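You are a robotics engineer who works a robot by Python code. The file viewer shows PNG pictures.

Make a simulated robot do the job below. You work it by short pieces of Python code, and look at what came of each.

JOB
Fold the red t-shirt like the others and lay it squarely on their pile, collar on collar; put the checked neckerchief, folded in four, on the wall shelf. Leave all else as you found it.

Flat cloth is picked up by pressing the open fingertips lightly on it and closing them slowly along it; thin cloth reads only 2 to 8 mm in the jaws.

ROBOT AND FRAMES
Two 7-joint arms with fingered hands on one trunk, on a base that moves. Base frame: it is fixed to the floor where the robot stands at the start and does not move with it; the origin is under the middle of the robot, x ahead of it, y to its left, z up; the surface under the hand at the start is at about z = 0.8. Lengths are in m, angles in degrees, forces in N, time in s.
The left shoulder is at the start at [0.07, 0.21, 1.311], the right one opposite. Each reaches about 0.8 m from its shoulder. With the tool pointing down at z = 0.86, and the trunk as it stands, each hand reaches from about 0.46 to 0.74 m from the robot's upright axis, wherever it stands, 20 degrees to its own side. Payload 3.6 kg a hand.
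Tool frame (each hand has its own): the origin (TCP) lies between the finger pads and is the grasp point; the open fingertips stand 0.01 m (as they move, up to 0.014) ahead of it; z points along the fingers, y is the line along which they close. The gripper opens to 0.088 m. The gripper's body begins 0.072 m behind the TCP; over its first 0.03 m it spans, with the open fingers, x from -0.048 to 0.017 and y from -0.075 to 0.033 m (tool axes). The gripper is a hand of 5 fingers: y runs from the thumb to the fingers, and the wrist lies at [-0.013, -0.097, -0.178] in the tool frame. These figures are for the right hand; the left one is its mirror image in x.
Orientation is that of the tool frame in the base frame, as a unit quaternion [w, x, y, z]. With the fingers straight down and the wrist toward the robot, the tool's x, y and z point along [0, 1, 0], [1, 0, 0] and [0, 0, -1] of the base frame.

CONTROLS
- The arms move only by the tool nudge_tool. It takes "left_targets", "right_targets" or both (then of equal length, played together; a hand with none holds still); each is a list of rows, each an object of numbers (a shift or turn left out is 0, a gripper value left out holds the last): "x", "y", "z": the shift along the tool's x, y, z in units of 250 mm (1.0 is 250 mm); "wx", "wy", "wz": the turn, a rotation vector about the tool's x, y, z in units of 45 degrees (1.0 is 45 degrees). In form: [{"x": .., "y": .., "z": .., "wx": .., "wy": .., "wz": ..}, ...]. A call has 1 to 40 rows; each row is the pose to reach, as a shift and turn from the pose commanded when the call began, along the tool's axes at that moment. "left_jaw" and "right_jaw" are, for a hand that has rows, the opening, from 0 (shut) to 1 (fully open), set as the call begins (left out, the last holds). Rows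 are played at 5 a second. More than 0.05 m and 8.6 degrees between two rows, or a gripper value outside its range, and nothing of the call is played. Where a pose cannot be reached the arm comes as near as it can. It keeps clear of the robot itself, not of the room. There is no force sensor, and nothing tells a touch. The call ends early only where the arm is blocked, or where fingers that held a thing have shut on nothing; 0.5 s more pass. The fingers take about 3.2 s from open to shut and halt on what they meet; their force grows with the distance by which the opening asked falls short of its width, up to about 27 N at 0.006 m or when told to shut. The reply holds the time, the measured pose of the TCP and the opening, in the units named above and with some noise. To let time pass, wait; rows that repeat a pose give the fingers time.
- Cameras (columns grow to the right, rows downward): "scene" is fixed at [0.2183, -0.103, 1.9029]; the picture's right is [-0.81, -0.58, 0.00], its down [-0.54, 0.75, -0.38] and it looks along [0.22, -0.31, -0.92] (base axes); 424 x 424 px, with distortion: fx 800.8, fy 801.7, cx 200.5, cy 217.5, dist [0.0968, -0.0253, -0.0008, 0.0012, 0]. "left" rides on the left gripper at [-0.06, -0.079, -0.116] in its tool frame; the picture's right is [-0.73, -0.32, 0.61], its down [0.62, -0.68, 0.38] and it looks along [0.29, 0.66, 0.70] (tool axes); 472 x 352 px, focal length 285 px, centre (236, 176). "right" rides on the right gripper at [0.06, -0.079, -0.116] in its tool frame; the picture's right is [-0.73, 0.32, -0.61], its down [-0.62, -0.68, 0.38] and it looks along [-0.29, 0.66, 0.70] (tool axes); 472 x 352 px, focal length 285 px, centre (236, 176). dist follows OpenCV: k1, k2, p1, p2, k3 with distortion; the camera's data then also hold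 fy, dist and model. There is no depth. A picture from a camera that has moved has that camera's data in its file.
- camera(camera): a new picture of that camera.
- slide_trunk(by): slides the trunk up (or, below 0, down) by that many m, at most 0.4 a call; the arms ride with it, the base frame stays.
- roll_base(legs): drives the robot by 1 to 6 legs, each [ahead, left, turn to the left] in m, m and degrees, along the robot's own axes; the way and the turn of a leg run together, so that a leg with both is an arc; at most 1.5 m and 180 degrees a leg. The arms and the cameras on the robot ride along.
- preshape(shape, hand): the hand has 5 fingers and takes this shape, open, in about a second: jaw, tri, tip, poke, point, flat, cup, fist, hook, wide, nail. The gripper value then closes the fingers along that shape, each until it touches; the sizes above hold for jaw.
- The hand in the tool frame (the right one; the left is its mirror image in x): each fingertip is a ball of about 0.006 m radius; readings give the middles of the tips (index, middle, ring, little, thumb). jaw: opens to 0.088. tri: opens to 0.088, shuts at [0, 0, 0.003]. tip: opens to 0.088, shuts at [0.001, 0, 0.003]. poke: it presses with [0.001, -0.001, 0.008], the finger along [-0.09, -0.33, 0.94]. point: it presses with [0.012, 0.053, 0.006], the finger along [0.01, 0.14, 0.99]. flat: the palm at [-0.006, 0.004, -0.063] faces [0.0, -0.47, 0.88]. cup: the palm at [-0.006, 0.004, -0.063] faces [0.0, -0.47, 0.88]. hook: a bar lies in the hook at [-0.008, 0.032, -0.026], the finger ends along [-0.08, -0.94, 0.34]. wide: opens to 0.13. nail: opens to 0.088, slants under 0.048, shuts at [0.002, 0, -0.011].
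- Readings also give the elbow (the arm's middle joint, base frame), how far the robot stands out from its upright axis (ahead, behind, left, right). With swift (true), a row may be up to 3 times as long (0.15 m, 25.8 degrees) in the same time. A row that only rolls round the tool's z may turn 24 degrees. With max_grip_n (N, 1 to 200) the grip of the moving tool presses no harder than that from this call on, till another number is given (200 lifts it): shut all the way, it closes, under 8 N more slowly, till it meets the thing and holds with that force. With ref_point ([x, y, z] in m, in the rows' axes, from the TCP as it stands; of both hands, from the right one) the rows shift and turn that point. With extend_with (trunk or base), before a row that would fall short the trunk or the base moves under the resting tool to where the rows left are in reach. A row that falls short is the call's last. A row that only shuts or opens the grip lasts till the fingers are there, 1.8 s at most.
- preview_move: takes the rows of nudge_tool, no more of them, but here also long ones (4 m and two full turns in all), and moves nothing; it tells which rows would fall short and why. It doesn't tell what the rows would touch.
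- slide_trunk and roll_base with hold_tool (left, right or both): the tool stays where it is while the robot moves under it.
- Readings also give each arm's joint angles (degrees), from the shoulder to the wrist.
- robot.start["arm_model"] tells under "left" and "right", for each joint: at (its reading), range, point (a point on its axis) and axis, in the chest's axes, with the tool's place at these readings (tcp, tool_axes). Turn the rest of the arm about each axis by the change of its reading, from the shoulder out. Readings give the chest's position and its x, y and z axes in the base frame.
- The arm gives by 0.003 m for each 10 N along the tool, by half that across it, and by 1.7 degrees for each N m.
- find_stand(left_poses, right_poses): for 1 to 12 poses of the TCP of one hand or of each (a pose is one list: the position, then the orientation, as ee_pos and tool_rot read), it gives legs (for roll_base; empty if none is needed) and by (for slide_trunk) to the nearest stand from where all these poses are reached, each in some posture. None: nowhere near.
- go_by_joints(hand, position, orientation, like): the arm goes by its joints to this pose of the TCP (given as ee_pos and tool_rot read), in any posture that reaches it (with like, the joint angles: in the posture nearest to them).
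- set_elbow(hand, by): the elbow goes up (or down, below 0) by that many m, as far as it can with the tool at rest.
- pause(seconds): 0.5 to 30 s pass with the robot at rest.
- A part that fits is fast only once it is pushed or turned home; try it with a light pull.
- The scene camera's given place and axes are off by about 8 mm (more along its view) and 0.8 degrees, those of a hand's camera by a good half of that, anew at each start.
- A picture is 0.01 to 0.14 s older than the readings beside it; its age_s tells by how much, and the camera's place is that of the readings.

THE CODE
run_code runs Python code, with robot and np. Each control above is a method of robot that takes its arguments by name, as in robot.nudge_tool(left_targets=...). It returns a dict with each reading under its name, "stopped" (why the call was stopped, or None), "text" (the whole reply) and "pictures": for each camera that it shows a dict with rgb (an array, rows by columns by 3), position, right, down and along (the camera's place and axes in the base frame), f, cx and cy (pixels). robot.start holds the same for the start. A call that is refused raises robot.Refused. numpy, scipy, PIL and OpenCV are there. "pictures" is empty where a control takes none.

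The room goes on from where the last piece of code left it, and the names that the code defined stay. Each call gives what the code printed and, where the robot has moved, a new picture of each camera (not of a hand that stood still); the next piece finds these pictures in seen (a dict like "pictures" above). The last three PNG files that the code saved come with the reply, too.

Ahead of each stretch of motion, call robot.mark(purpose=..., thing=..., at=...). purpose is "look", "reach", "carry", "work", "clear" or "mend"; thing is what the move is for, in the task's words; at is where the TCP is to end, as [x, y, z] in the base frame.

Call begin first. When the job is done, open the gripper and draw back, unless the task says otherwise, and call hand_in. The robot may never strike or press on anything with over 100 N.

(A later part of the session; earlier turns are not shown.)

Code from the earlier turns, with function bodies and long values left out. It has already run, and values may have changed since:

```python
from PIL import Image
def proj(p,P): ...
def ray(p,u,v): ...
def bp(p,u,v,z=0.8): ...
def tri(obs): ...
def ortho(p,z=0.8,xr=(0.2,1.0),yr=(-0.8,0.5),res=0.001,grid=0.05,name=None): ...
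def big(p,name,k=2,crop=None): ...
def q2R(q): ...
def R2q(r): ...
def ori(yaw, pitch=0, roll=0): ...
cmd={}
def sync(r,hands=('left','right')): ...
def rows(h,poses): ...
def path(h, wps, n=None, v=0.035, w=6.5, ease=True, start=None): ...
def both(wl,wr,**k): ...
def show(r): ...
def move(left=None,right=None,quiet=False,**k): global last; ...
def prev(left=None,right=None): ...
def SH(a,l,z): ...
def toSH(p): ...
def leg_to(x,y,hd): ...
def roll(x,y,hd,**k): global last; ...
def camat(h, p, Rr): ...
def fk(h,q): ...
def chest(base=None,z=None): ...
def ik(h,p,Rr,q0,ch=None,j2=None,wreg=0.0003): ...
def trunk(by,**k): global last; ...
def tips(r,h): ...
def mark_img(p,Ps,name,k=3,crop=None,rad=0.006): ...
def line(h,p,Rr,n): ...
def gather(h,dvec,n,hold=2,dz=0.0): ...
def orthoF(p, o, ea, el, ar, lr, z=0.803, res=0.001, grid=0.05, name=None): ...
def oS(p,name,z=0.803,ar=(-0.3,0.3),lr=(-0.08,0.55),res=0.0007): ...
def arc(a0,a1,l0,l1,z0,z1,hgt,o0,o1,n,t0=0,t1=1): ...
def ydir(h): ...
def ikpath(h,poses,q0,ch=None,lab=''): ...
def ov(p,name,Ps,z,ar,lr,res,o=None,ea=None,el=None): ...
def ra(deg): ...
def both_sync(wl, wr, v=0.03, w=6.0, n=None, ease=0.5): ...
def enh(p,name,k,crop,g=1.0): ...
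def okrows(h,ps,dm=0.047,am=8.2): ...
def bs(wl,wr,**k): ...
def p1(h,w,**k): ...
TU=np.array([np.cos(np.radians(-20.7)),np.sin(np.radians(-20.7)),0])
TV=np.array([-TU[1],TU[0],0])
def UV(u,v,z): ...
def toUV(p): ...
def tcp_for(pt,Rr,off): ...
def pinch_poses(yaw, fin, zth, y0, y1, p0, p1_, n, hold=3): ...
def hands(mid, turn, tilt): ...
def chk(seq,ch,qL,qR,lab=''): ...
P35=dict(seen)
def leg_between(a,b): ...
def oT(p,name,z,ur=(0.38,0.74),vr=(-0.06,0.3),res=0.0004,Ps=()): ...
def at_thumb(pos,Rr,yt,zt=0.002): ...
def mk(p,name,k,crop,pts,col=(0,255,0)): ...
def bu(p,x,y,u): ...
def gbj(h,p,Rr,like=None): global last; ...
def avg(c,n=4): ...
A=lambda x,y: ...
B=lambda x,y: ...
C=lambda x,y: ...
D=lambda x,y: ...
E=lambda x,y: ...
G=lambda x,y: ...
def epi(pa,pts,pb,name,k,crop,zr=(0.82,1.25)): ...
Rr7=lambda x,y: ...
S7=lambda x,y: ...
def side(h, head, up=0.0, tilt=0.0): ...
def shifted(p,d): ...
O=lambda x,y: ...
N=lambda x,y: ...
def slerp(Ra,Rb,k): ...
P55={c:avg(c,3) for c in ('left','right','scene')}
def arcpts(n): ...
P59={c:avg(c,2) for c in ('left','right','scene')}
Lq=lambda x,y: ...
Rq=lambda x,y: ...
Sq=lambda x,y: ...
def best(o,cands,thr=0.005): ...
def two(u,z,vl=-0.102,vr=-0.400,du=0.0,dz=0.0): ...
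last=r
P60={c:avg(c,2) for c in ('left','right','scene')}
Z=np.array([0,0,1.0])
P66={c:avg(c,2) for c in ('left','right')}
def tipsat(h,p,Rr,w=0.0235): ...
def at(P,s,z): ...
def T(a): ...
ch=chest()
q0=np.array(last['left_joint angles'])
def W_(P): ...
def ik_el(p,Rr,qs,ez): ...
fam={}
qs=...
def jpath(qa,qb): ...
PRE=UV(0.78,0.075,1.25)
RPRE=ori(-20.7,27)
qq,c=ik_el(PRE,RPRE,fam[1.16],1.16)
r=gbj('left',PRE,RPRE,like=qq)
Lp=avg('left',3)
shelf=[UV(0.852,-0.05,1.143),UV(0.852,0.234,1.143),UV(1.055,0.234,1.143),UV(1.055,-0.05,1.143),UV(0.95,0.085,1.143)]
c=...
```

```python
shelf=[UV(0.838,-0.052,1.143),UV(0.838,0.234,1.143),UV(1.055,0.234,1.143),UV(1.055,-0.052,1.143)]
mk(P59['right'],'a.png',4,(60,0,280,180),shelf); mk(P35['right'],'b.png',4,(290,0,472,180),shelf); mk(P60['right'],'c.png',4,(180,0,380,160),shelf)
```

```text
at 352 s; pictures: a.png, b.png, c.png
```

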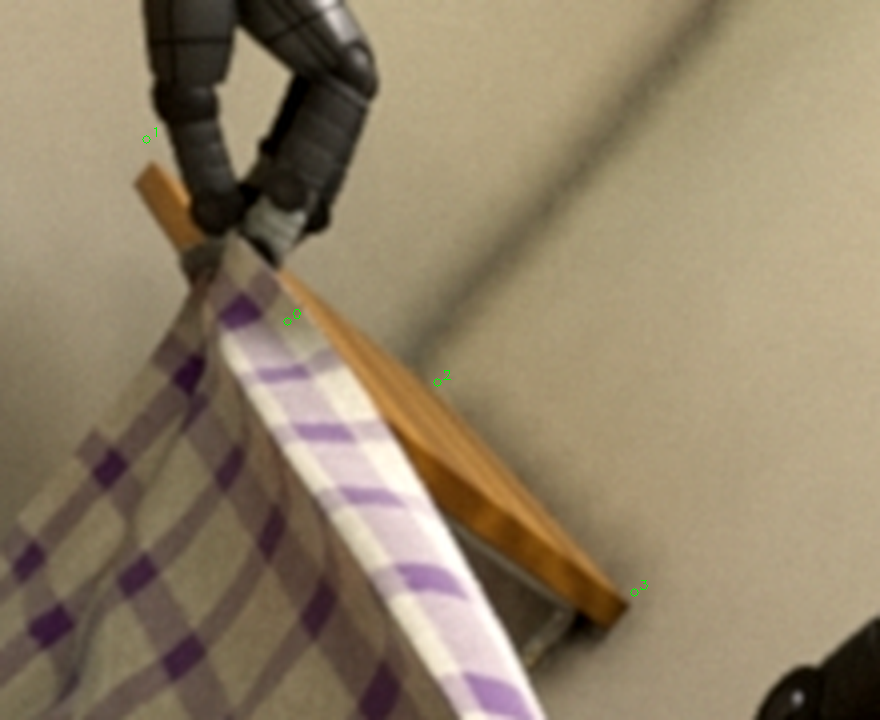

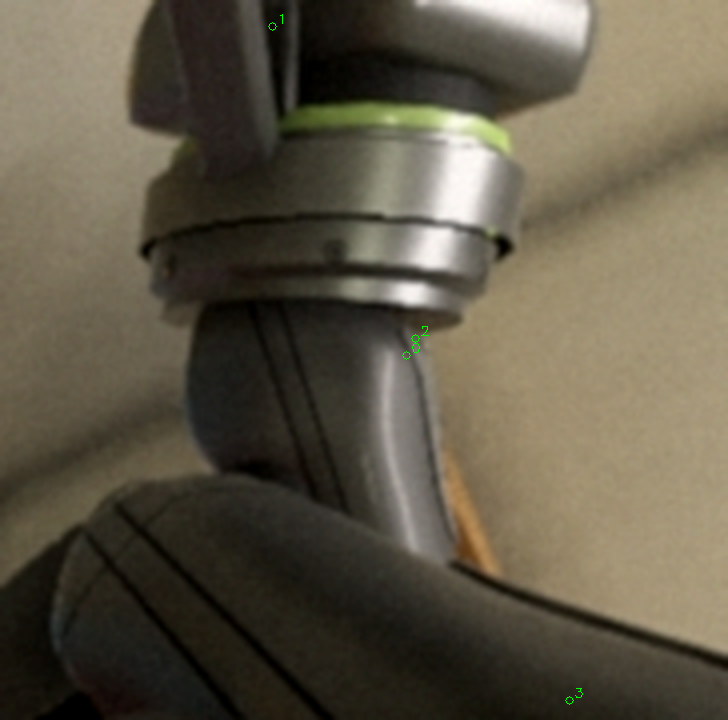

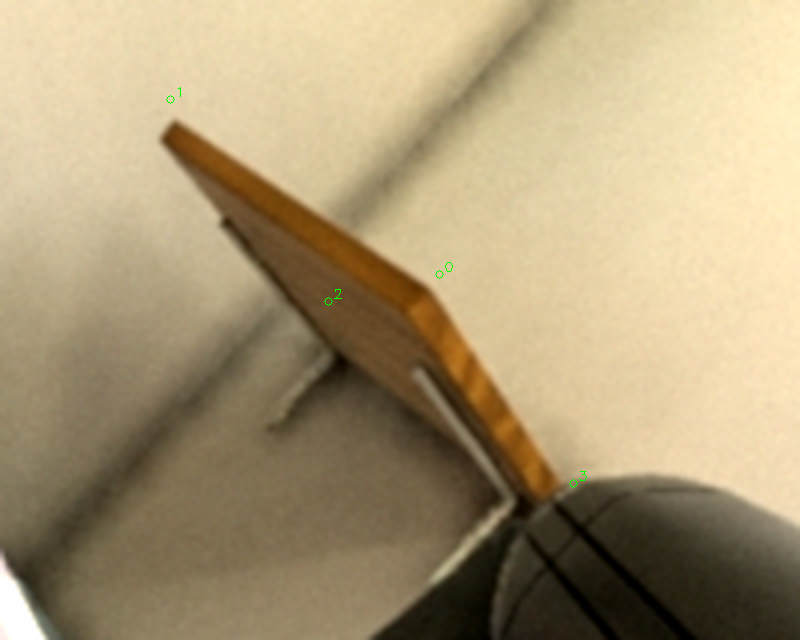

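```python
print(T([(Lp,355,102.5),(P59['right'],217,150.8)]))
END=UV(0.993,0.083,1.159); REND=ori(-20.7,23)
wl=[(UV(0.82,0.079,1.207),ori(-20.7,27)),(UV(0.88,0.083,1.178),ori(-20.7,26)),(UV(0.95,0.083,1.165),ori(-20.7,24)),(END,REND)]
pl=p1('left',wl,v=0.018)
t=prev(pl); print(len(pl),t[:100])
ikpath('left',pl[1::3]+[pl[-1]],np.array(last['left_joint angles']))
if t.startswith('every'):
    robot.mark(purpose='carry',thing='checked neckerchief',at=[float(x) for x in END])
    r=move(pl); print(toUV(np.array(r['left_elbow'])))
    Lp=avg('left',3); mk(Lp,'l.png',2,(0,0,472,352),shelf)
```

```text
(array([ 1.0588, -0.0534,  1.1383]), array([0.002, 0.002]))
17 every row is in reach
left fingertips at the last pose, as now bent (base frame): [[0.961, -0.281, 1
 left [  1.  75.  18. 115.  46. -61.  38.] 0.0 elbow(chest) [ 0.1   0.51 -0.07] u 0.39 v 0.23 z 1.23
 left [ 11.  72.   6. 109.  42. -57.  36.] 0.0 elbow(chest) [ 0.12  0.5  -0.09] u 0.41 v 0.22 z 1.22
 left [ 26.  63.  -6.  97.  40. -56.  28.] 0.0 elbow(chest) [ 0.16  0.49 -0.11] u 0.44 v 0.19 z 1.19
 left [ 41.  55. -14.  81.  39. -55.  18.] 0.0 elbow(chest) [ 0.21  0.46 -0.12] u 0.49 v 0.15 z 1.18
 left [ 52.  48. -18.  65.  39. -52.   9.] 0.0 elbow(chest) [ 0.25  0.43 -0.11] u 0.52 v 0.11 z 1.20
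 left [ 61.  42. -21.  50.  39. -48.   1.] 0.0 elbow(chest) [ 0.29  0.41 -0.09] u 0.55 v 0.08 z 1.22
 left [ 61.  42. -21.  50.  39. -48.   1.] 0.0 elbow(chest) [ 0.29  0.41 -0.09] u 0.55 v 0.08 z 1.22
t 356.1 stopped None
left [ 0.9583 -0.2738  1.1595] err mm [ 0.1 -0.4  0.5] ang 0.3 grip 0.0 J [62.0, 44.3, -25.0, 49.9, 42.6, -46.7, 2.0] elb [0.541, -0.113, 1.222]
right [ 0.3012 -0.8285  0.9551] err mm [0.6 0.4 0.1] ang 0.0 grip 0.0446 J [45.0, 56.6, -53.9, 77.5, 105.5, -68.7, -76.2] elb [-0.022, -0.779, 1.185]
[0.54601788 0.08552472 1.222     ]
at 356 s; pictures: scene, left, l.png
```

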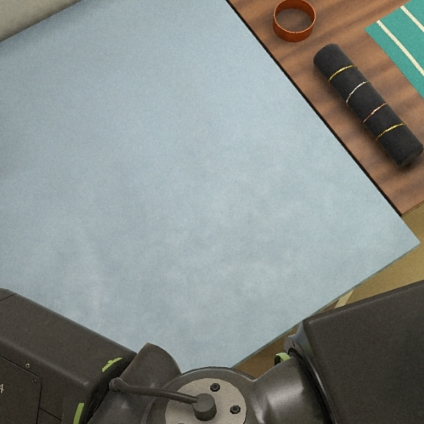

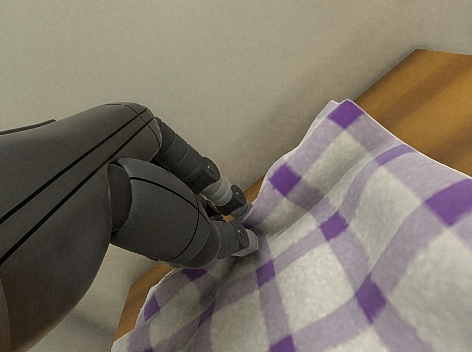

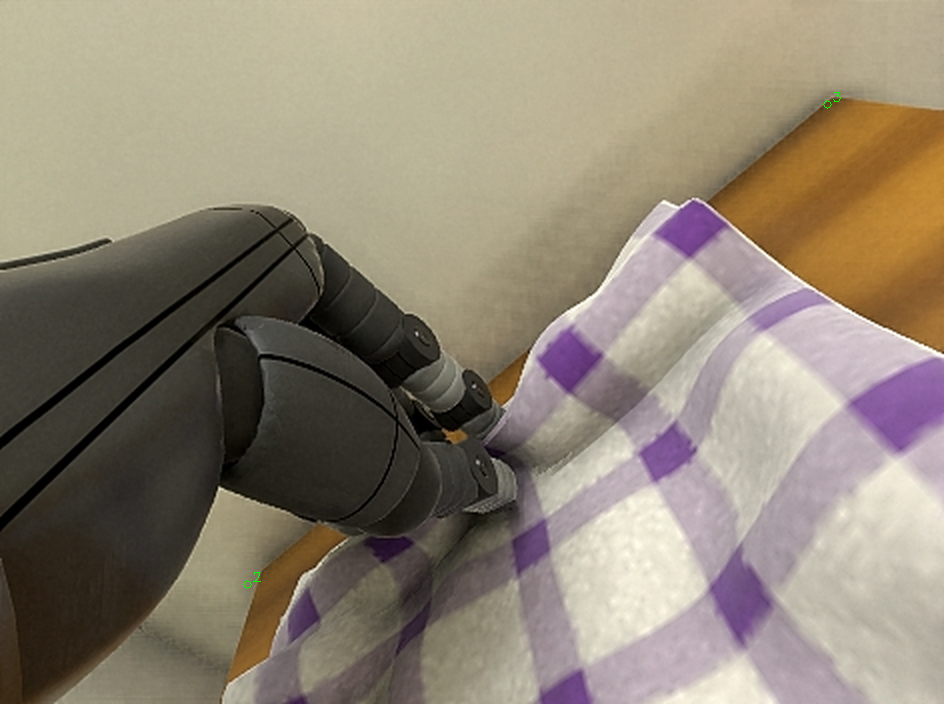

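```python
LA=Lp
robot.mark(purpose='clear',thing='checked neckerchief',at=[float(x) for x in END+Z*0.018])
ks=[0.001,0.003,0.006,0.009,0.012,0.015,0.018]
r=move([(END+Z*k,REND) for k in ks],left_jaw=0.44)
Lp=avg('left',3); mk(Lp,'l.png',2,(0,0,472,352),shelf)
```

```text
t 358.7 stopped None
left [ 0.9583 -0.2736  1.1765] err mm [ 0.1 -0.2 -0.5] ang 0.1 grip 0.04 J [63.8, 44.5, -25.1, 50.4, 42.2, -48.7, 2.3] elb [0.543, -0.114, 1.229]
right [ 0.3013 -0.8283  0.9552] err mm [0.7 0.6 0.2] ang 0.0 grip 0.0446 J [45.0, 56.6, -53.9, 77.5, 105.5, -68.7, -76.2] elb [-0.022, -0.779, 1.185]
at 359 s; pictures: scene, left, l.png
```

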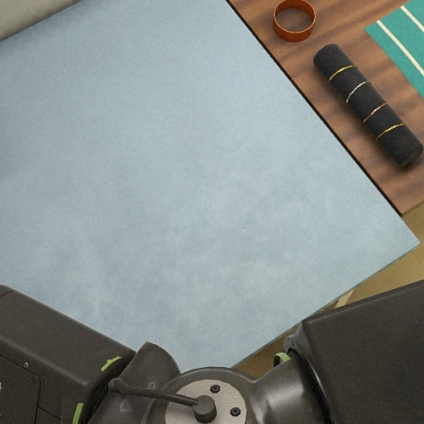

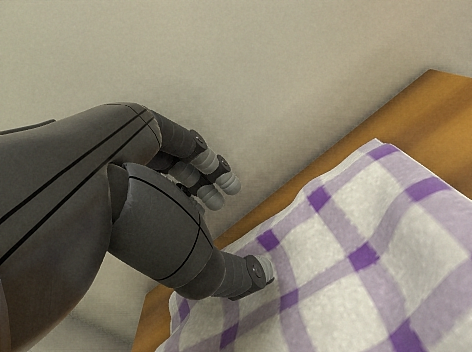

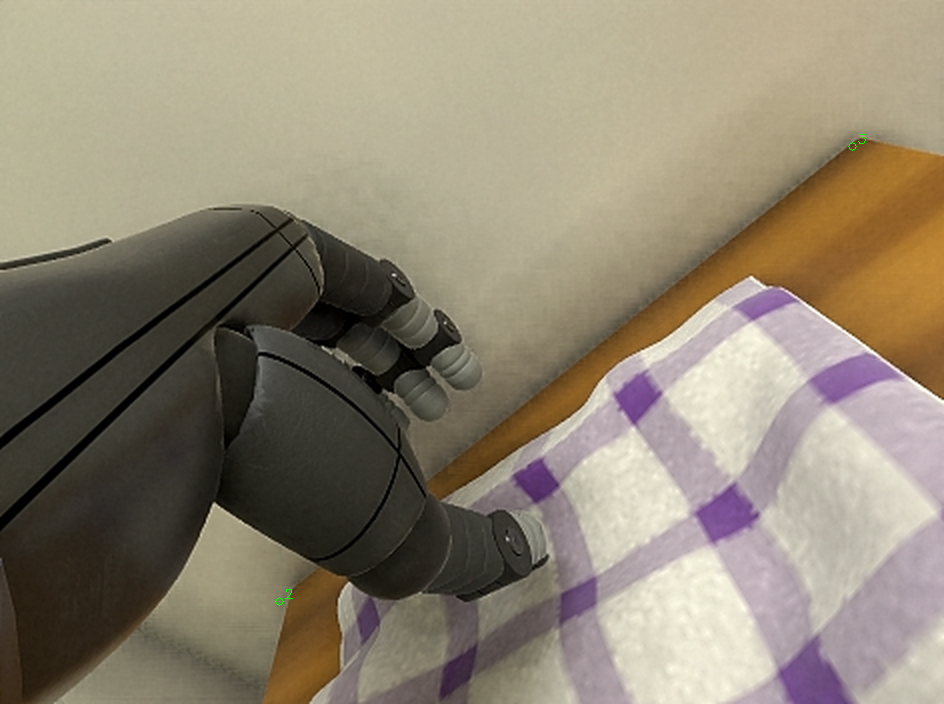

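```python
LB=Lp
Tc,Rc=np.array(last['left_ee_pos']),q2R(last['left_tool_rot'])
cp=Rc.inv().apply(np.array(Lp['position'])-Tc); ax={k:Rc.inv().apply(np.array(Lp[k])) for k in('right','down','along')}
def fake(p,Rr):
    d=dict(Lp); d['position']=p+Rr.apply(cp)
    for k in ax: d[k]=Rr.apply(ax[k])
    return d
cor=[UV(0.855,-0.005,1.15),UV(0.855,0.18,1.15),UV(1.03,0.18,1.15),UV(1.03,-0.005,1.15)]
for (u,v,z,yw,pt) in [(0.82,0.05,1.28,20,20),(0.80,0.02,1.28,30,20),(0.80,0.0,1.30,35,20),(0.82,0.05,1.32,25,15),(0.80,0.03,1.33,30,15),(0.78,0.0,1.30,30,20),(0.78,0.02,1.28,25,25),(0.82,0.07,1.34,25,10)]:
    p=UV(u,v,z); Rr=ori(-20.7+yw,pt); f=fake(p,Rr)
    print((u,v,z,yw,pt),[proj(f,c).round(0).tolist() for c in cor])
    ikpath('left',[((p+Tc)/2,slerp(Rc,Rr,0.5)),(p,Rr)],np.array(last['left_joint angles']))
```

```text
(0.82, 0.05, 1.28, 20, 20) [[429.0, 259.0], [239.0, 302.0], [257.0, 185.0], [380.0, 121.0]]
 left [ 53.  54. -21.  86.  31. -72.  30.] 0.0 elbow(chest) [ 0.23  0.46 -0.09] u 0.51 v 0.14 z 1.21
 left [102.  75. -84. 106.  46. -81.  64.] 0.0 elbow(chest) [0.17 0.5  0.02] u 0.46 v 0.20 z 1.33
(0.8, 0.02, 1.28, 30, 20) [[393.0, 249.0], [234.0, 266.0], [265.0, 162.0], [386.0, 111.0]]
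 left [ 52.  52. -21.  90.  24. -78.  37.] 0.0 elbow(chest) [ 0.24  0.45 -0.1 ] u 0.52 v 0.13 z 1.20
 left [ 145.   62. -138.  110.   55.  -81.   90.] 0.0 elbow(chest) [0.18 0.47 0.12] u 0.46 v 0.17 z 1.43
(0.8, 0.0, 1.3, 35, 20) [[385.0, 263.0], [240.0, 263.0], [275.0, 163.0], [394.0, 123.0]]
 left [ 56.  52. -26.  90.  23. -81.  41.] 0.0 elbow(chest) [ 0.25  0.45 -0.09] u 0.52 v 0.13 z 1.22
 left [ 150.   51. -145.  107.   64.  -81.   97.] 0.0 elbow(chest) [0.19 0.44 0.17] u 0.47 v 0.14 z 1.47
(0.82, 0.05, 1.32, 25, 15) [[441.0, 273.0], [259.0, 292.0], [272.0, 177.0], [400.0, 126.0]]
 left [ 59.  53. -23.  83.  31. -78.  30.] 0.0 elbow(chest) [ 0.25  0.45 -0.08] u 0.52 v 0.13 z 1.23
 left [ 137.   67. -120.   98.   61.  -81.   68.] 0.0 elbow(chest) [0.18 0.49 0.09] u 0.46 v 0.18 z 1.40
(0.8, 0.03, 1.33, 30, 15) [[419.0, 261.0], [258.0, 270.0], [278.0, 166.0], [400.0, 122.0]]
 left [ 59.  53. -25.  87.  29. -81.  36.] 0.0 elbow(chest) [ 0.25  0.45 -0.08] u 0.52 v 0.13 z 1.23
 left [ 151.   59. -138.  102.   67.  -81.   79.] 0.0 elbow(chest) [0.17 0.47 0.14] u 0.45 v 0.17 z 1.45
(0.78, 0.0, 1.3, 30, 20) [[379.0, 242.0], [238.0, 260.0], [267.0, 165.0], [376.0, 119.0]]
 left [ 53.  53. -22.  93.  25. -81.  39.] 0.0 elbow(chest) [ 0.24  0.45 -0.1 ] u 0.51 v 0.13 z 1.21
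 left [ 154.   56. -145.  114.   61.  -81.   93.] 0.0 elbow(chest) [0.17 0.46 0.15] u 0.45 v 0.16 z 1.46
(0.78, 0.02, 1.28, 25, 25) [[394.0, 238.0], [239.0, 273.0], [268.0, 177.0], [379.0, 121.0]]
 left [ 47.  54. -18.  95.  25. -76.  37.] 0.0 elbow(chest) [ 0.23  0.46 -0.11] u 0.50 v 0.14 z 1.20
 left [ 150.   68. -141.  120.   47.  -81.   89.] 0.0 elbow(chest) [0.15 0.49 0.1 ] u 0.44 v 0.19 z 1.41
(0.82, 0.07, 1.34, 25, 10) [[462.0, 262.0], [276.0, 282.0], [280.0, 167.0], [411.0, 116.0]]
 left [ 62.  53. -24.  79.  33. -80.  28.] 0.0 elbow(chest) [ 0.25  0.45 -0.07] u 0.53 v 0.13 z 1.24
 left [ 142.   65. -123.   91.   69.  -81.   60.] 0.0 elbow(chest) [0.18 0.48 0.11] u 0.46 v 0.18 z 1.41
at 359 s; pictures: none, as the robot has not moved
```

```python
for (u,v,z,yw,pt) in [(0.80,0.07,1.27,15,30),(0.78,0.06,1.26,18,32),(0.78,0.09,1.27,15,30),(0.80,0.10,1.26,18,28),(0.76,0.05,1.25,18,35),(0.80,0.06,1.25,22,30),(0.78,0.03,1.25,25,35)]:
    p=UV(u,v,z); Rr=ori(-20.7+yw,pt); f=fake(p,Rr)
    print((u,v,z,yw,pt),[proj(f,c).round(0).tolist() for c in cor])
    ikpath('left',[((p+Tc)/2,slerp(Rc,Rr,0.5)),(p,Rr)],np.array(last['left_joint angles']))
```

```text
(0.8, 0.07, 1.27, 15, 30) [[459.0, 238.0], [255.0, 310.0], [274.0, 202.0], [395.0, 130.0]]
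 left [ 43.  57. -15.  91.  31. -66.  30.] 0.0 elbow(chest) [ 0.21  0.47 -0.11] u 0.49 v 0.16 z 1.20
 left [ 30.  69.  -4. 118.  30. -81.  49.] 0.0 elbow(chest) [ 0.15  0.5  -0.08] u 0.44 v 0.20 z 1.22
(0.78, 0.06, 1.26, 18, 32) [[438.0, 221.0], [251.0, 288.0], [277.0, 191.0], [395.0, 122.0]]
 left [ 39.  56. -12.  96.  27. -68.  33.] 0.0 elbow(chest) [ 0.2   0.46 -0.12] u 0.48 v 0.16 z 1.19
 left [ 28.  78. -10. 124.  27. -81.  64.] 0.0 elbow(chest) [ 0.13  0.51 -0.05] u 0.42 v 0.22 z 1.26
(0.78, 0.09, 1.27, 15, 30) [[479.0, 206.0], [273.0, 287.0], [285.0, 187.0], [408.0, 113.0]]
 left [ 40.  59. -12.  93.  32. -66.  31.] 0.0 elbow(chest) [ 0.19  0.47 -0.11] u 0.48 v 0.17 z 1.20
 left [ 17.  69.  11. 120.  31. -81.  46.] 0.0 elbow(chest) [ 0.13  0.5  -0.09] u 0.42 v 0.21 z 1.21
(0.8, 0.1, 1.26, 18, 28) [[511.0, 209.0], [272.0, 286.0], [288.0, 177.0], [425.0, 97.0]]
 left [ 43.  58. -14.  90.  32. -66.  30.] 0.0 elbow(chest) [ 0.2   0.47 -0.1 ] u 0.48 v 0.16 z 1.20
 left [ 24.  69.   2. 115.  30. -81.  47.] 0.0 elbow(chest) [ 0.14  0.5  -0.09] u 0.43 v 0.21 z 1.22
(0.76, 0.05, 1.25, 18, 35) [[416.0, 206.0], [247.0, 277.0], [277.0, 191.0], [388.0, 122.0]]
 left [ 35.  55.  -7. 100.  24. -68.  33.] 0.0 elbow(chest) [ 0.19  0.46 -0.13] u 0.47 v 0.15 z 1.17
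 left [ 15.  81.  -2. 131.  22. -81.  71.] 0.0 elbow(chest) [ 0.11  0.52 -0.04] u 0.40 v 0.23 z 1.26
(0.8, 0.06, 1.25, 22, 30) [[443.0, 231.0], [243.0, 287.0], [276.0, 182.0], [404.0, 111.0]]
 left [ 42.  55. -14.  92.  25. -68.  34.] 0.0 elbow(chest) [ 0.21  0.46 -0.12] u 0.49 v 0.15 z 1.19
 left [ 64.  80. -52. 119.  28. -81.  72.] 0.0 elbow(chest) [ 0.14  0.51 -0.02] u 0.44 v 0.22 z 1.29
(0.78, 0.03, 1.25, 25, 35) [[407.0, 234.0], [241.0, 281.0], [282.0, 188.0], [399.0, 125.0]]
 left [ 39.  52. -12.  98.  19. -71.  37.] 0.0 elbow(chest) [ 0.21  0.45 -0.13] u 0.49 v 0.14 z 1.17
 left [ 147.   72. -147.  126.   29.  -81.   97.] 0.0016 elbow(chest) [0.15 0.5  0.08] u 0.44 v 0.20 z 1.38
at 359 s; pictures: none, as the robot has not moved
```

```python
p=UV(0.805,0.05,1.255); Rr=ori(-20.7+15,36); f=fake(p,Rr)
print([proj(f,c).round(0).tolist() for c in cor])
wl=[(UV(0.965,0.08,1.212),ori(-20.7+2,25)),(p,Rr)]
pl=p1('left',wl,v=0.028)
ikpath('left',pl[1::2]+[pl[-1]],np.array(last['left_joint angles']))
t=prev(pl); print(len(pl),t[:100])
if t.startswith('every'):
    robot.mark(purpose='clear',thing='checked neckerchief',at=[float(x) for x in p])
    r=move(pl,left_jaw=1.0); print(toUV(np.array(r['left_elbow'])))
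    Lp=avg('left',5); mk(Lp,'l.png',2,(0,0,472,352),shelf); enh(Lp,'l2.png',4,(200,90,472,352))
    oT(Lp,'o.png',1.148,(0.80,1.08),(-0.07,0.25),0.0004)
```

```text
[[431.0, 255.0], [235.0, 326.0], [269.0, 218.0], [387.0, 148.0]]
 left [ 61.  48. -24.  62.  39. -54.  10.] 0.0 elbow(chest) [ 0.27  0.43 -0.08] u 0.54 v 0.11 z 1.22
 left [ 53.  53. -21.  78.  35. -59.  22.] 0.0 elbow(chest) [ 0.24  0.45 -0.09] u 0.51 v 0.14 z 1.21
 left [ 43.  59. -16.  96.  29. -66.  35.] 0.0 elbow(chest) [ 0.2   0.47 -0.1 ] u 0.48 v 0.16 z 1.20
 left [ 34.  63. -10. 110.  23. -72.  46.] 0.0 elbow(chest) [ 0.17  0.48 -0.1 ] u 0.46 v 0.18 z 1.20
 left [ 25.  65.  -4. 121.  18. -78.  53.] 0.0 elbow(chest) [ 0.15  0.49 -0.11] u 0.44 v 0.19 z 1.20
 left [ 25.  65.  -4. 121.  18. -78.  53.] 0.0 elbow(chest) [ 0.15  0.49 -0.11] u 0.44 v 0.19 z 1.20
10 every row is in reach
left fingertips at the last pose, as now bent (base frame): [[0.793, -0.245, 1
t 361.3 stopped None
left [ 0.7702 -0.2381  1.2548] err mm [-0.5 -0.3 -0.2] ang 0.1 grip 0.086 J [25.5, 70.6, -8.3, 121.1, 19.8, -76.0, 58.7] elb [0.473, 0.037, 1.225]
right [ 0.3014 -0.8282  0.9551] err mm [0.8 0.7 0.1] ang 0.0 grip 0.0446 J [45.0, 56.3, -53.9, 77.0, 105.5, -68.7, -76.4] elb [-0.02, -0.779, 1.186]
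[0.42938646 0.20180503 1.225     ]
at 361 s; pictures: scene, left, l.png, l2.png, o.png
```

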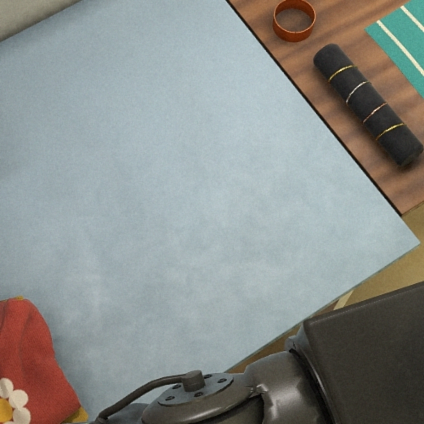

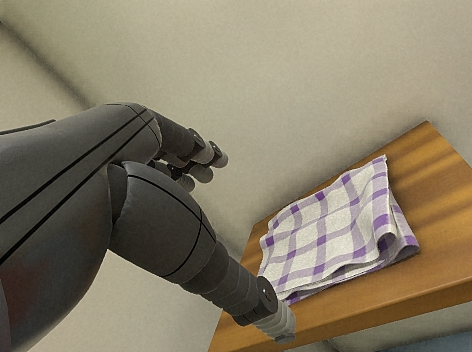

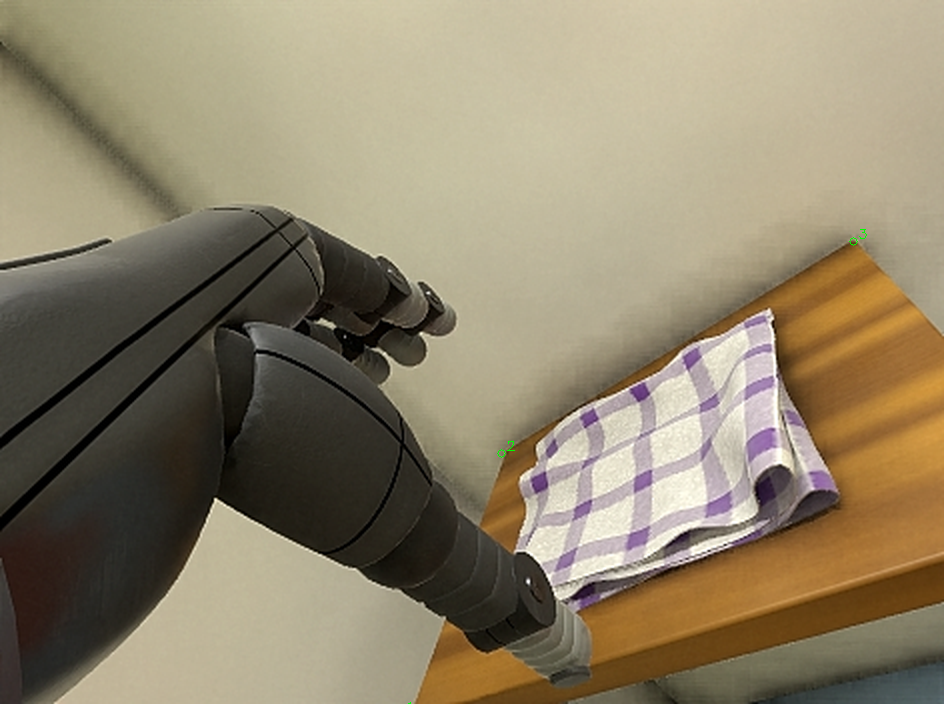

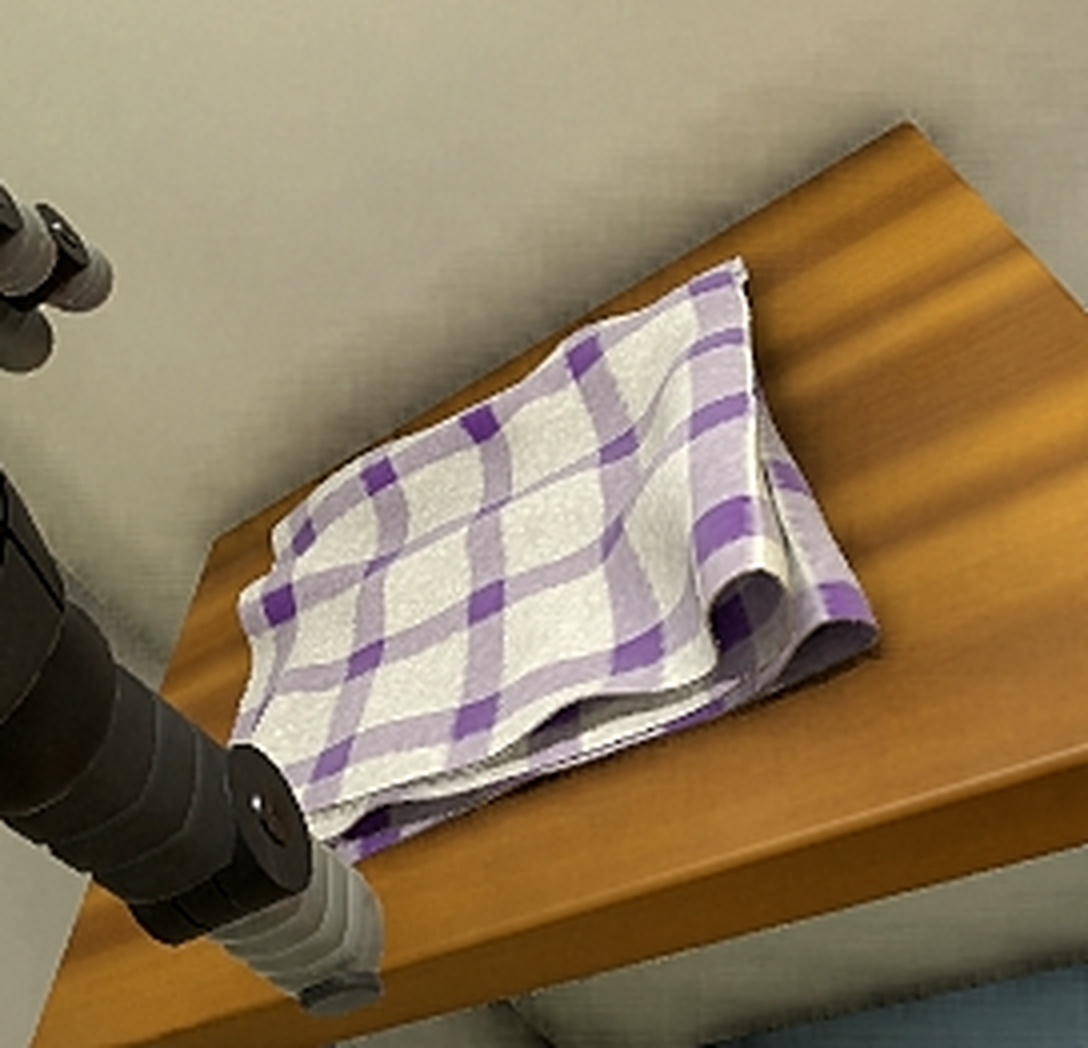

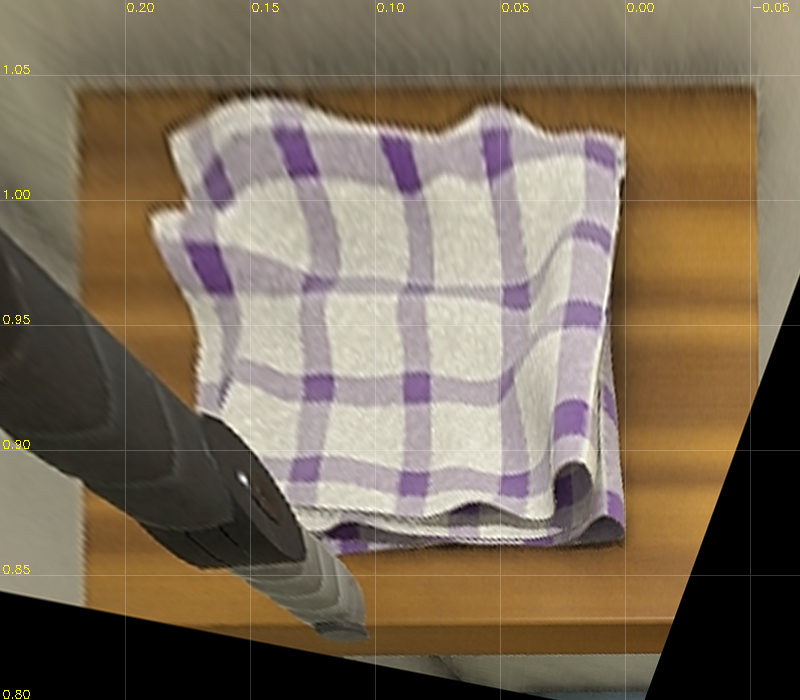

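```python
LC=Lp
print('back corner',T([(LC,426.5,120),(LA,418.5,48.5)]),T([(LC,426.5,120),(LB,431,69)]))
print('c1',T([(LC,378,160.7),(LB,385,151.5)]))
print('c2',T([(LC,379.5,175.5),(LB,427,189)]))
print('c col2 row1',T([(LC,345.5,179),(LB,318.5,198)]))
print('c col2 row2',T([(LC,355,201.5),(LB,364,256)]))
print('c col3 row1',T([(LC,320,196),(LB,268,239.5)]))
print('c col3 row2',T([(LC,322,217),(LB,289,299)]))
for u in (0.865,0.875,0.885):
    print(u,'loop top',toUV(bu(LC,387.5,232,u)).round(3),'loop base',toUV(bu(LC,383,259,u)).round(3),'lower loop top',toUV(bu(LC,410,245,u)).round(3),'lower right',toUV(bu(LC,419,250,u)).round(3))
print('front bottom',toUV(bp(LC,380,270,1.142)).round(3),toUV(bp(LC,300,300,1.142)).round(3))
```

```text
back corner (array([ 1.0475, -0.052 ,  1.1464]), array([0.0002, 0.0002])) (array([ 1.0476, -0.0521,  1.1469]), array([0.0003, 0.0003]))
c1 (array([0.9921, 0.0046, 1.1606]), array([0.001, 0.001]))
c2 (array([0.9582, 0.0065, 1.1625]), array([0.0009, 0.0009]))
c col2 row1 (array([0.9943, 0.043 , 1.1602]), array([0.0015, 0.0015]))
c col2 row2 (array([0.9599, 0.041 , 1.149 ]), array([0.0013, 0.0013]))
c col3 row1 (array([1.0014, 0.0823, 1.1535]), array([0.0015, 0.0015]))
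c col3 row2 (array([0.9633, 0.0817, 1.1483]), array([0.0015, 0.0015]))
0.865 loop top [0.806 0.314 1.171] loop base [0.8   0.329 1.152] lower loop top [0.808 0.309 1.154] lower right [0.809 0.307 1.148]
0.875 loop top [0.814 0.321 1.163] loop base [0.809 0.335 1.143] lower loop top [0.816 0.315 1.146] lower right [0.817 0.312 1.139]
0.885 loop top [0.823 0.327 1.156] loop base [0.817 0.343 1.134] lower loop top [0.825 0.321 1.137] lower right [0.826 0.318 1.13 ]
front bottom [0.867 0.033 1.142] [0.866 0.108 1.142]
at 361 s; pictures: none, as the robot has not moved
```

```python
Tc,Rc=np.array(last['left_ee_pos']),q2R(last['left_tool_rot'])
cor=[UV(0.866,0.0,1.145),UV(0.866,0.175,1.145),UV(1.02,0.175,1.15),UV(1.02,0.0,1.15)]
print('now',[proj(LC,c).round(0).tolist() for c in cor])
for (u,v,z,yw,pt) in [(0.75,0.02,1.22,15,38),(0.74,0.0,1.21,18,40),(0.76,0.03,1.21,18,36),(0.72,-0.03,1.20,20,42),(0.75,-0.04,1.22,10,45),(0.76,-0.06,1.27,0,45)]:
    p=UV(u,v,z); Rr=ori(-20.7+yw,pt); f=fake(p,Rr)
    print((u,v,z,yw,pt),[proj(f,c).round(0).tolist() for c in cor])
    ikpath('left',[((p+Tc)/2,slerp(Rc,Rr,0.5)),(p,Rr)],np.array(last['left_joint angles']))
S=avg('scene',4); Rp=avg('right',3)
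ims=[]
for P in (P66,P60,P55):
    if 'scene' in P: ims.append(P['scene']['rgb'][280:424,0:120])
ims.append(S['rgb'][280:424,0:120])
Image.fromarray(np.hstack(ims)).resize((len(ims)*120*3,144*3),Image.LANCZOS).save('cmp.png')
enh(Rp,'r.png',2,(0,0,472,352))
```

```text
now [[422.0, 251.0], [245.0, 317.0], [270.0, 221.0], [384.0, 154.0]]
(0.75, 0.02, 1.22, 15, 38) [[352.0, 198.0], [223.0, 269.0], [253.0, 199.0], [345.0, 135.0]]
 left [ 18.  71.  -6. 128.  16. -79.  64.] 0.0 elbow(chest) [ 0.13  0.5  -0.09] u 0.42 v 0.21 z 1.22
 left [ 11.  75.  -6. 135.  12. -81.  73.] 0.0 elbow(chest) [ 0.11  0.51 -0.07] u 0.41 v 0.22 z 1.23
(0.74, 0.0, 1.21, 18, 40) [[336.0, 196.0], [218.0, 261.0], [254.0, 196.0], [342.0, 135.0]]
 left [ 25.  76. -17. 130.  13. -81.  72.] 0.0 elbow(chest) [ 0.13  0.51 -0.07] u 0.42 v 0.22 z 1.24
 left [ 139.   81. -147.  137.   11.  -81.   99.] 0.0044 elbow(chest) [0.13 0.51 0.03] u 0.42 v 0.22 z 1.34
(0.76, 0.03, 1.21, 18, 36) [[359.0, 184.0], [222.0, 256.0], [254.0, 183.0], [353.0, 116.0]]
 left [ 20.  71.  -8. 127.  15. -80.  64.] 0.0 elbow(chest) [ 0.13  0.5  -0.09] u 0.42 v 0.21 z 1.22
 left [ 25.  81. -24. 132.  14. -81.  80.] 0.0 elbow(chest) [ 0.12  0.51 -0.04] u 0.41 v 0.23 z 1.26
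(0.72, -0.03, 1.2, 20, 42) [[314.0, 194.0], [214.0, 253.0], [252.0, 195.0], [332.0, 139.0]]
 left [ 132.   80. -135.  133.   15.  -81.   95.] 0.0 elbow(chest) [0.14 0.51 0.03] u 0.43 v 0.22 z 1.34
 left [ 137.   81. -147.  141.    7.  -81.  102.] 0.0146 elbow(chest) [0.13 0.51 0.03] u 0.42 v 0.22 z 1.34
(0.75, -0.04, 1.22, 10, 45) [[300.0, 250.0], [190.0, 315.0], [230.0, 246.0], [311.0, 189.0]]
 left [ 22.  67. -11. 130.   9. -79.  64.] 0.0 elbow(chest) [ 0.14  0.49 -0.11] u 0.43 v 0.20 z 1.20
 left [ 14.  44.  -4. 138.  -7. -81.  46.] 0.0 elbow(chest) [ 0.15  0.42 -0.21] u 0.42 v 0.13 z 1.10
(0.76, -0.06, 1.27, 0, 45) [[301.0, 320.0], [178.0, 393.0], [213.0, 303.0], [297.0, 245.0]]
 left [ 26.  68. -10. 129.  16. -76.  60.] 0.0 elbow(chest) [ 0.15  0.5  -0.1 ] u 0.43 v 0.20 z 1.21
 left [ 28.  64. -14. 136.  12. -75.  59.] 0.0 elbow(chest) [ 0.16  0.49 -0.11] u 0.44 v 0.19 z 1.20
at 361 s; pictures: cmp.png, r.png
```

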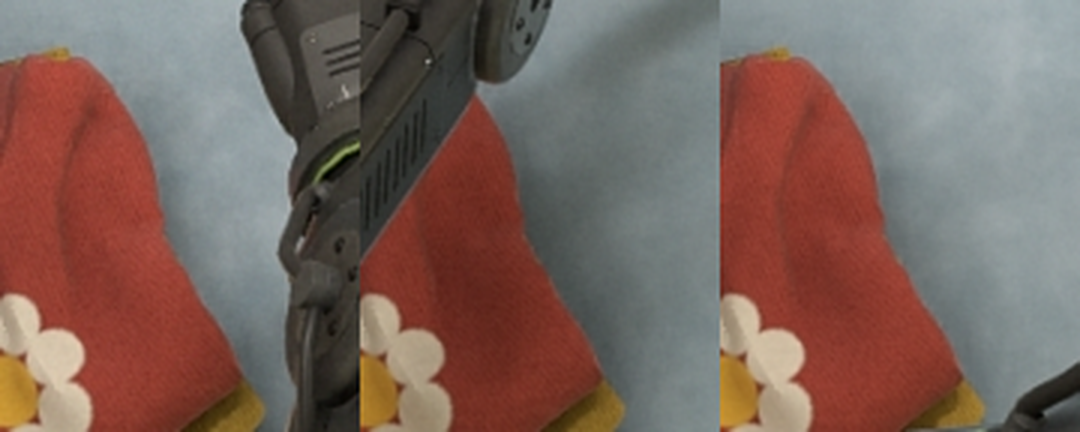

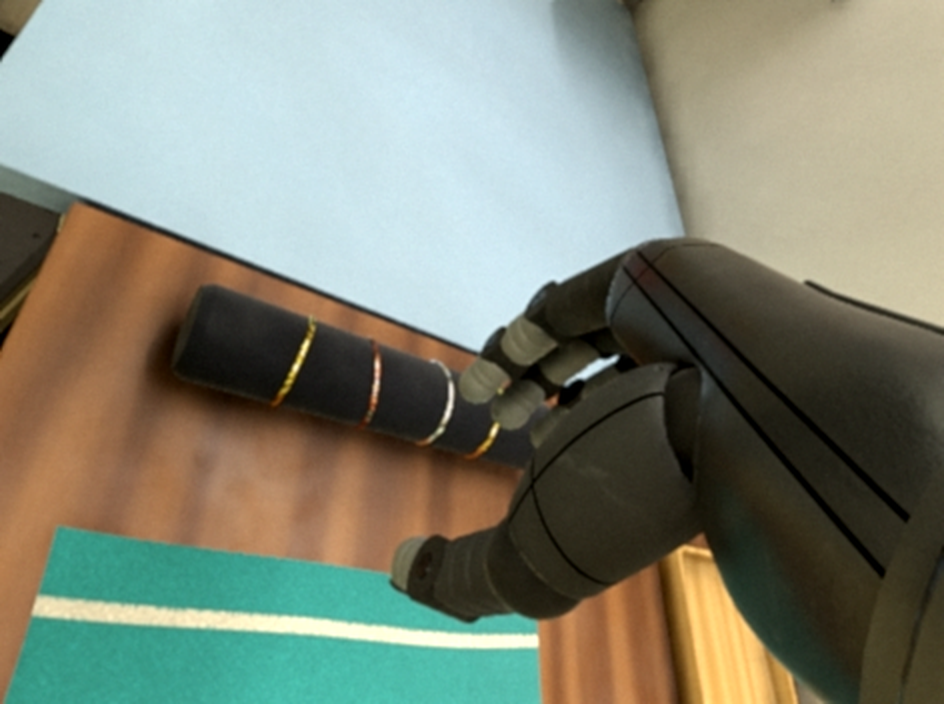

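```python
p=UV(0.755,-0.035,1.225); Rr=ori(-20.7+9,45); f=fake(p,Rr)
print([proj(f,c).round(0).tolist() for c in cor])
pl=p1('left',[(p,Rr)],v=0.02,n=7)
ikpath('left',pl[1::2]+[pl[-1]],np.array(last['left_joint angles']))
pr=[cmd['right']]*len(pl)
t=prev(pl); print(len(pl),t[:100])
if t.startswith('every'):
    robot.mark(purpose='clear',thing='checked neckerchief',at=[float(x) for x in p])
    r=move(pl,pr,right_jaw=1.0); print(toUV(np.array(r['left_elbow'])))
    Lp=avg('left',5); enh(Lp,'l2.png',5,(150,170,360,352))
    oT(Lp,'o.png',1.148,(0.80,1.08),(-0.07,0.25),0.0004)
```

```text
[[305.0, 256.0], [190.0, 322.0], [230.0, 250.0], [313.0, 193.0]]
 left [ 24.  69.  -9. 125.  16. -77.  61.] 0.0 elbow(chest) [ 0.14  0.5  -0.09] u 0.43 v 0.20 z 1.21
 left [ 21.  67. -11. 131.   8. -78.  64.] 0.0 elbow(chest) [ 0.14  0.49 -0.11] u 0.43 v 0.20 z 1.20
 left [ 20.  65. -14. 136.   2. -80.  66.] 0.0 elbow(chest) [ 0.14  0.49 -0.12] u 0.43 v 0.19 z 1.19
 left [ 19.  64. -15. 137.  -1. -80.  66.] 0.0 elbow(chest) [ 0.14  0.48 -0.13] u 0.43 v 0.19 z 1.18
7 every row is in reach
left fingertips at the last pose, as now bent (base frame): [[0.729, -0.312, 1
t 363.7 stopped None
left [ 0.6935 -0.2999  1.2254] err mm [-0.4 -0.3  0.4] ang 0.1 grip 0.086 J [18.6, 64.8, -14.8, 137.1, -0.5, -80.0, 67.1] elb [0.464, 0.027, 1.186]
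right [ 0.3011 -0.8283  0.9552] err mm [0.5 0.6 0.2] ang 0.0 grip 0.0798 J [45.0, 56.3, -53.9, 77.1, 105.5, -68.8, -76.4] elb [-0.021, -0.779, 1.185]
[0.42450221 0.18926932 1.186     ]
at 364 s; pictures: scene, right, left, l2.png, o.png
```

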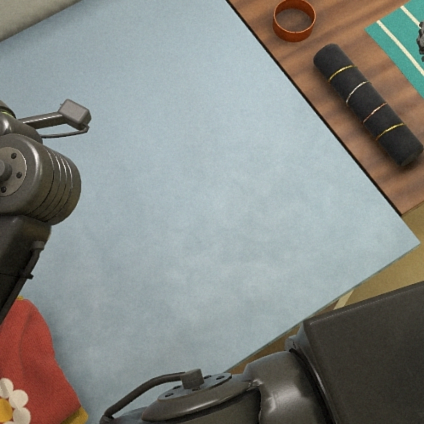

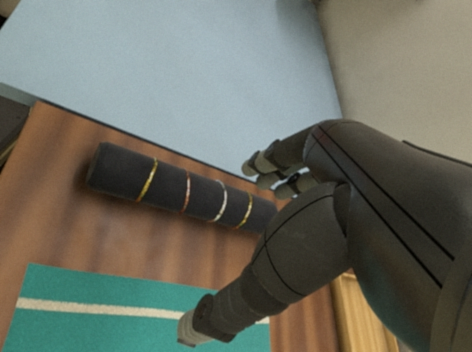

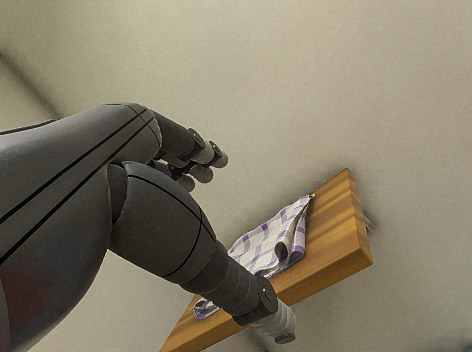

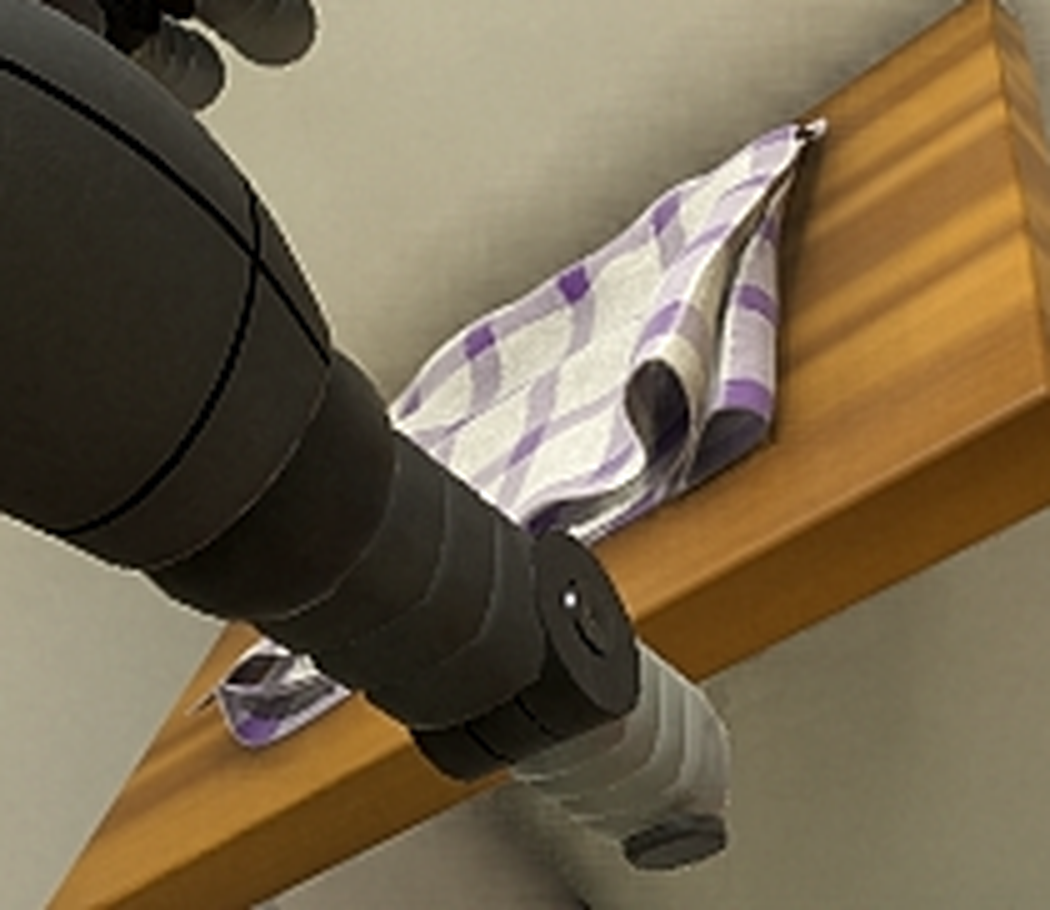

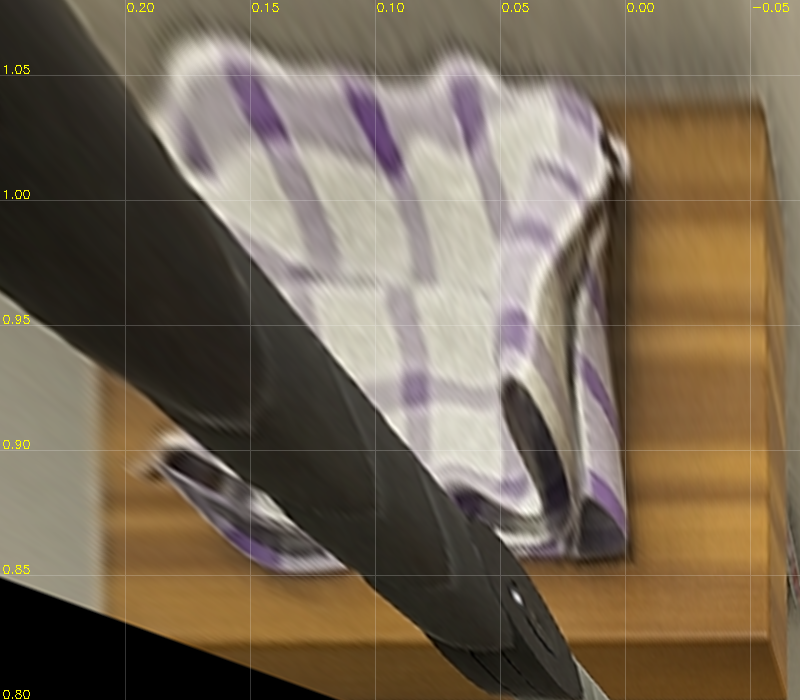

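```python
Lq=avg('left',10); enh(Lq,'l2.png',14,(178,285,240,330))
print('drift',np.abs(Lq['rgb'][190:325,185:320].astype(float)-Lp['rgb'][190:325,185:320]).mean())
S=avg('scene',4)
a=robot.start['pictures']['scene']['rgb']
Image.fromarray(np.hstack([a,S['rgb']])).resize((1484,742),Image.LANCZOS).save('cmp.png')
r=robot.camera(camera='scene'); print({k:r[k] for k in r if 'grip' in k})
```

```text
drift 3.4334705075445817
{}
at 368 s; pictures: l2.png, cmp.png
```

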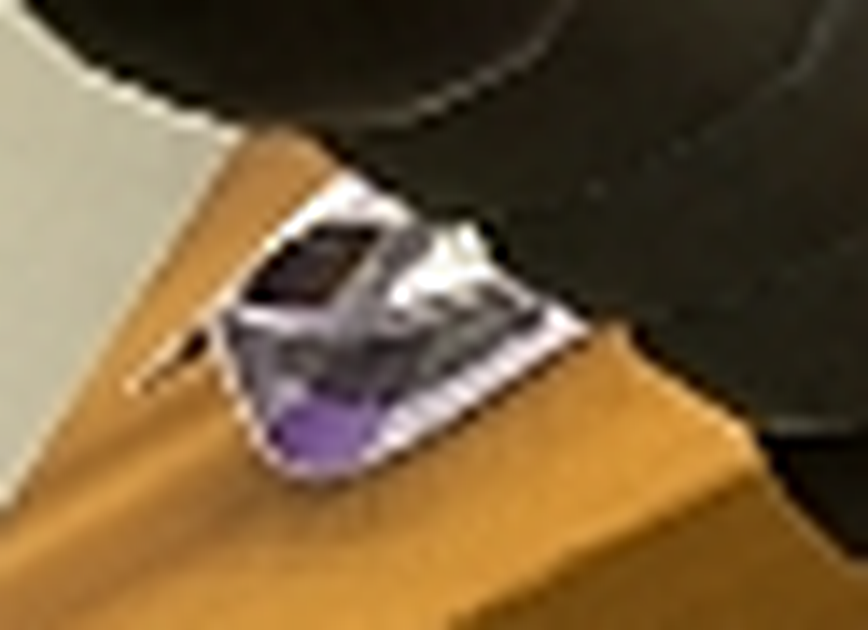

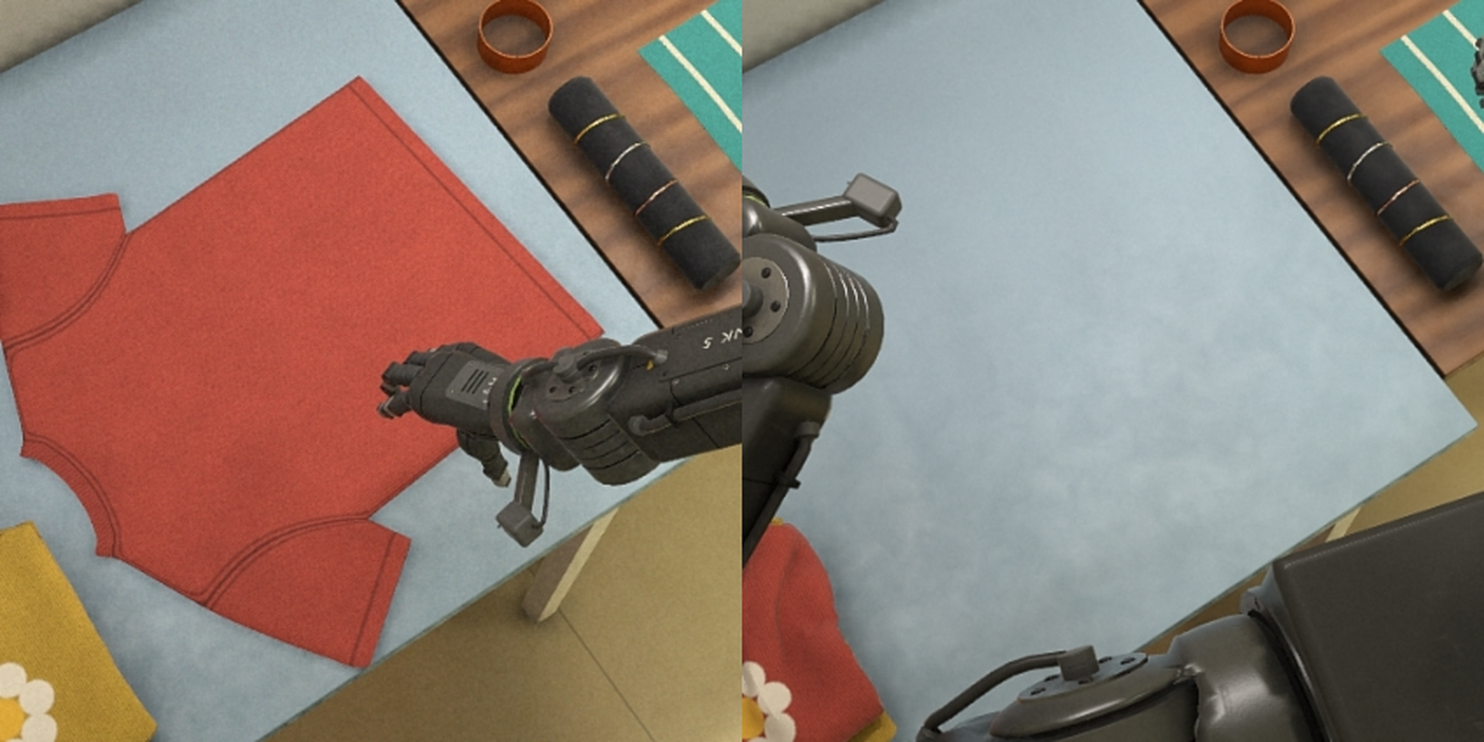

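Request:
hand_in()

```text
Handed in.
```

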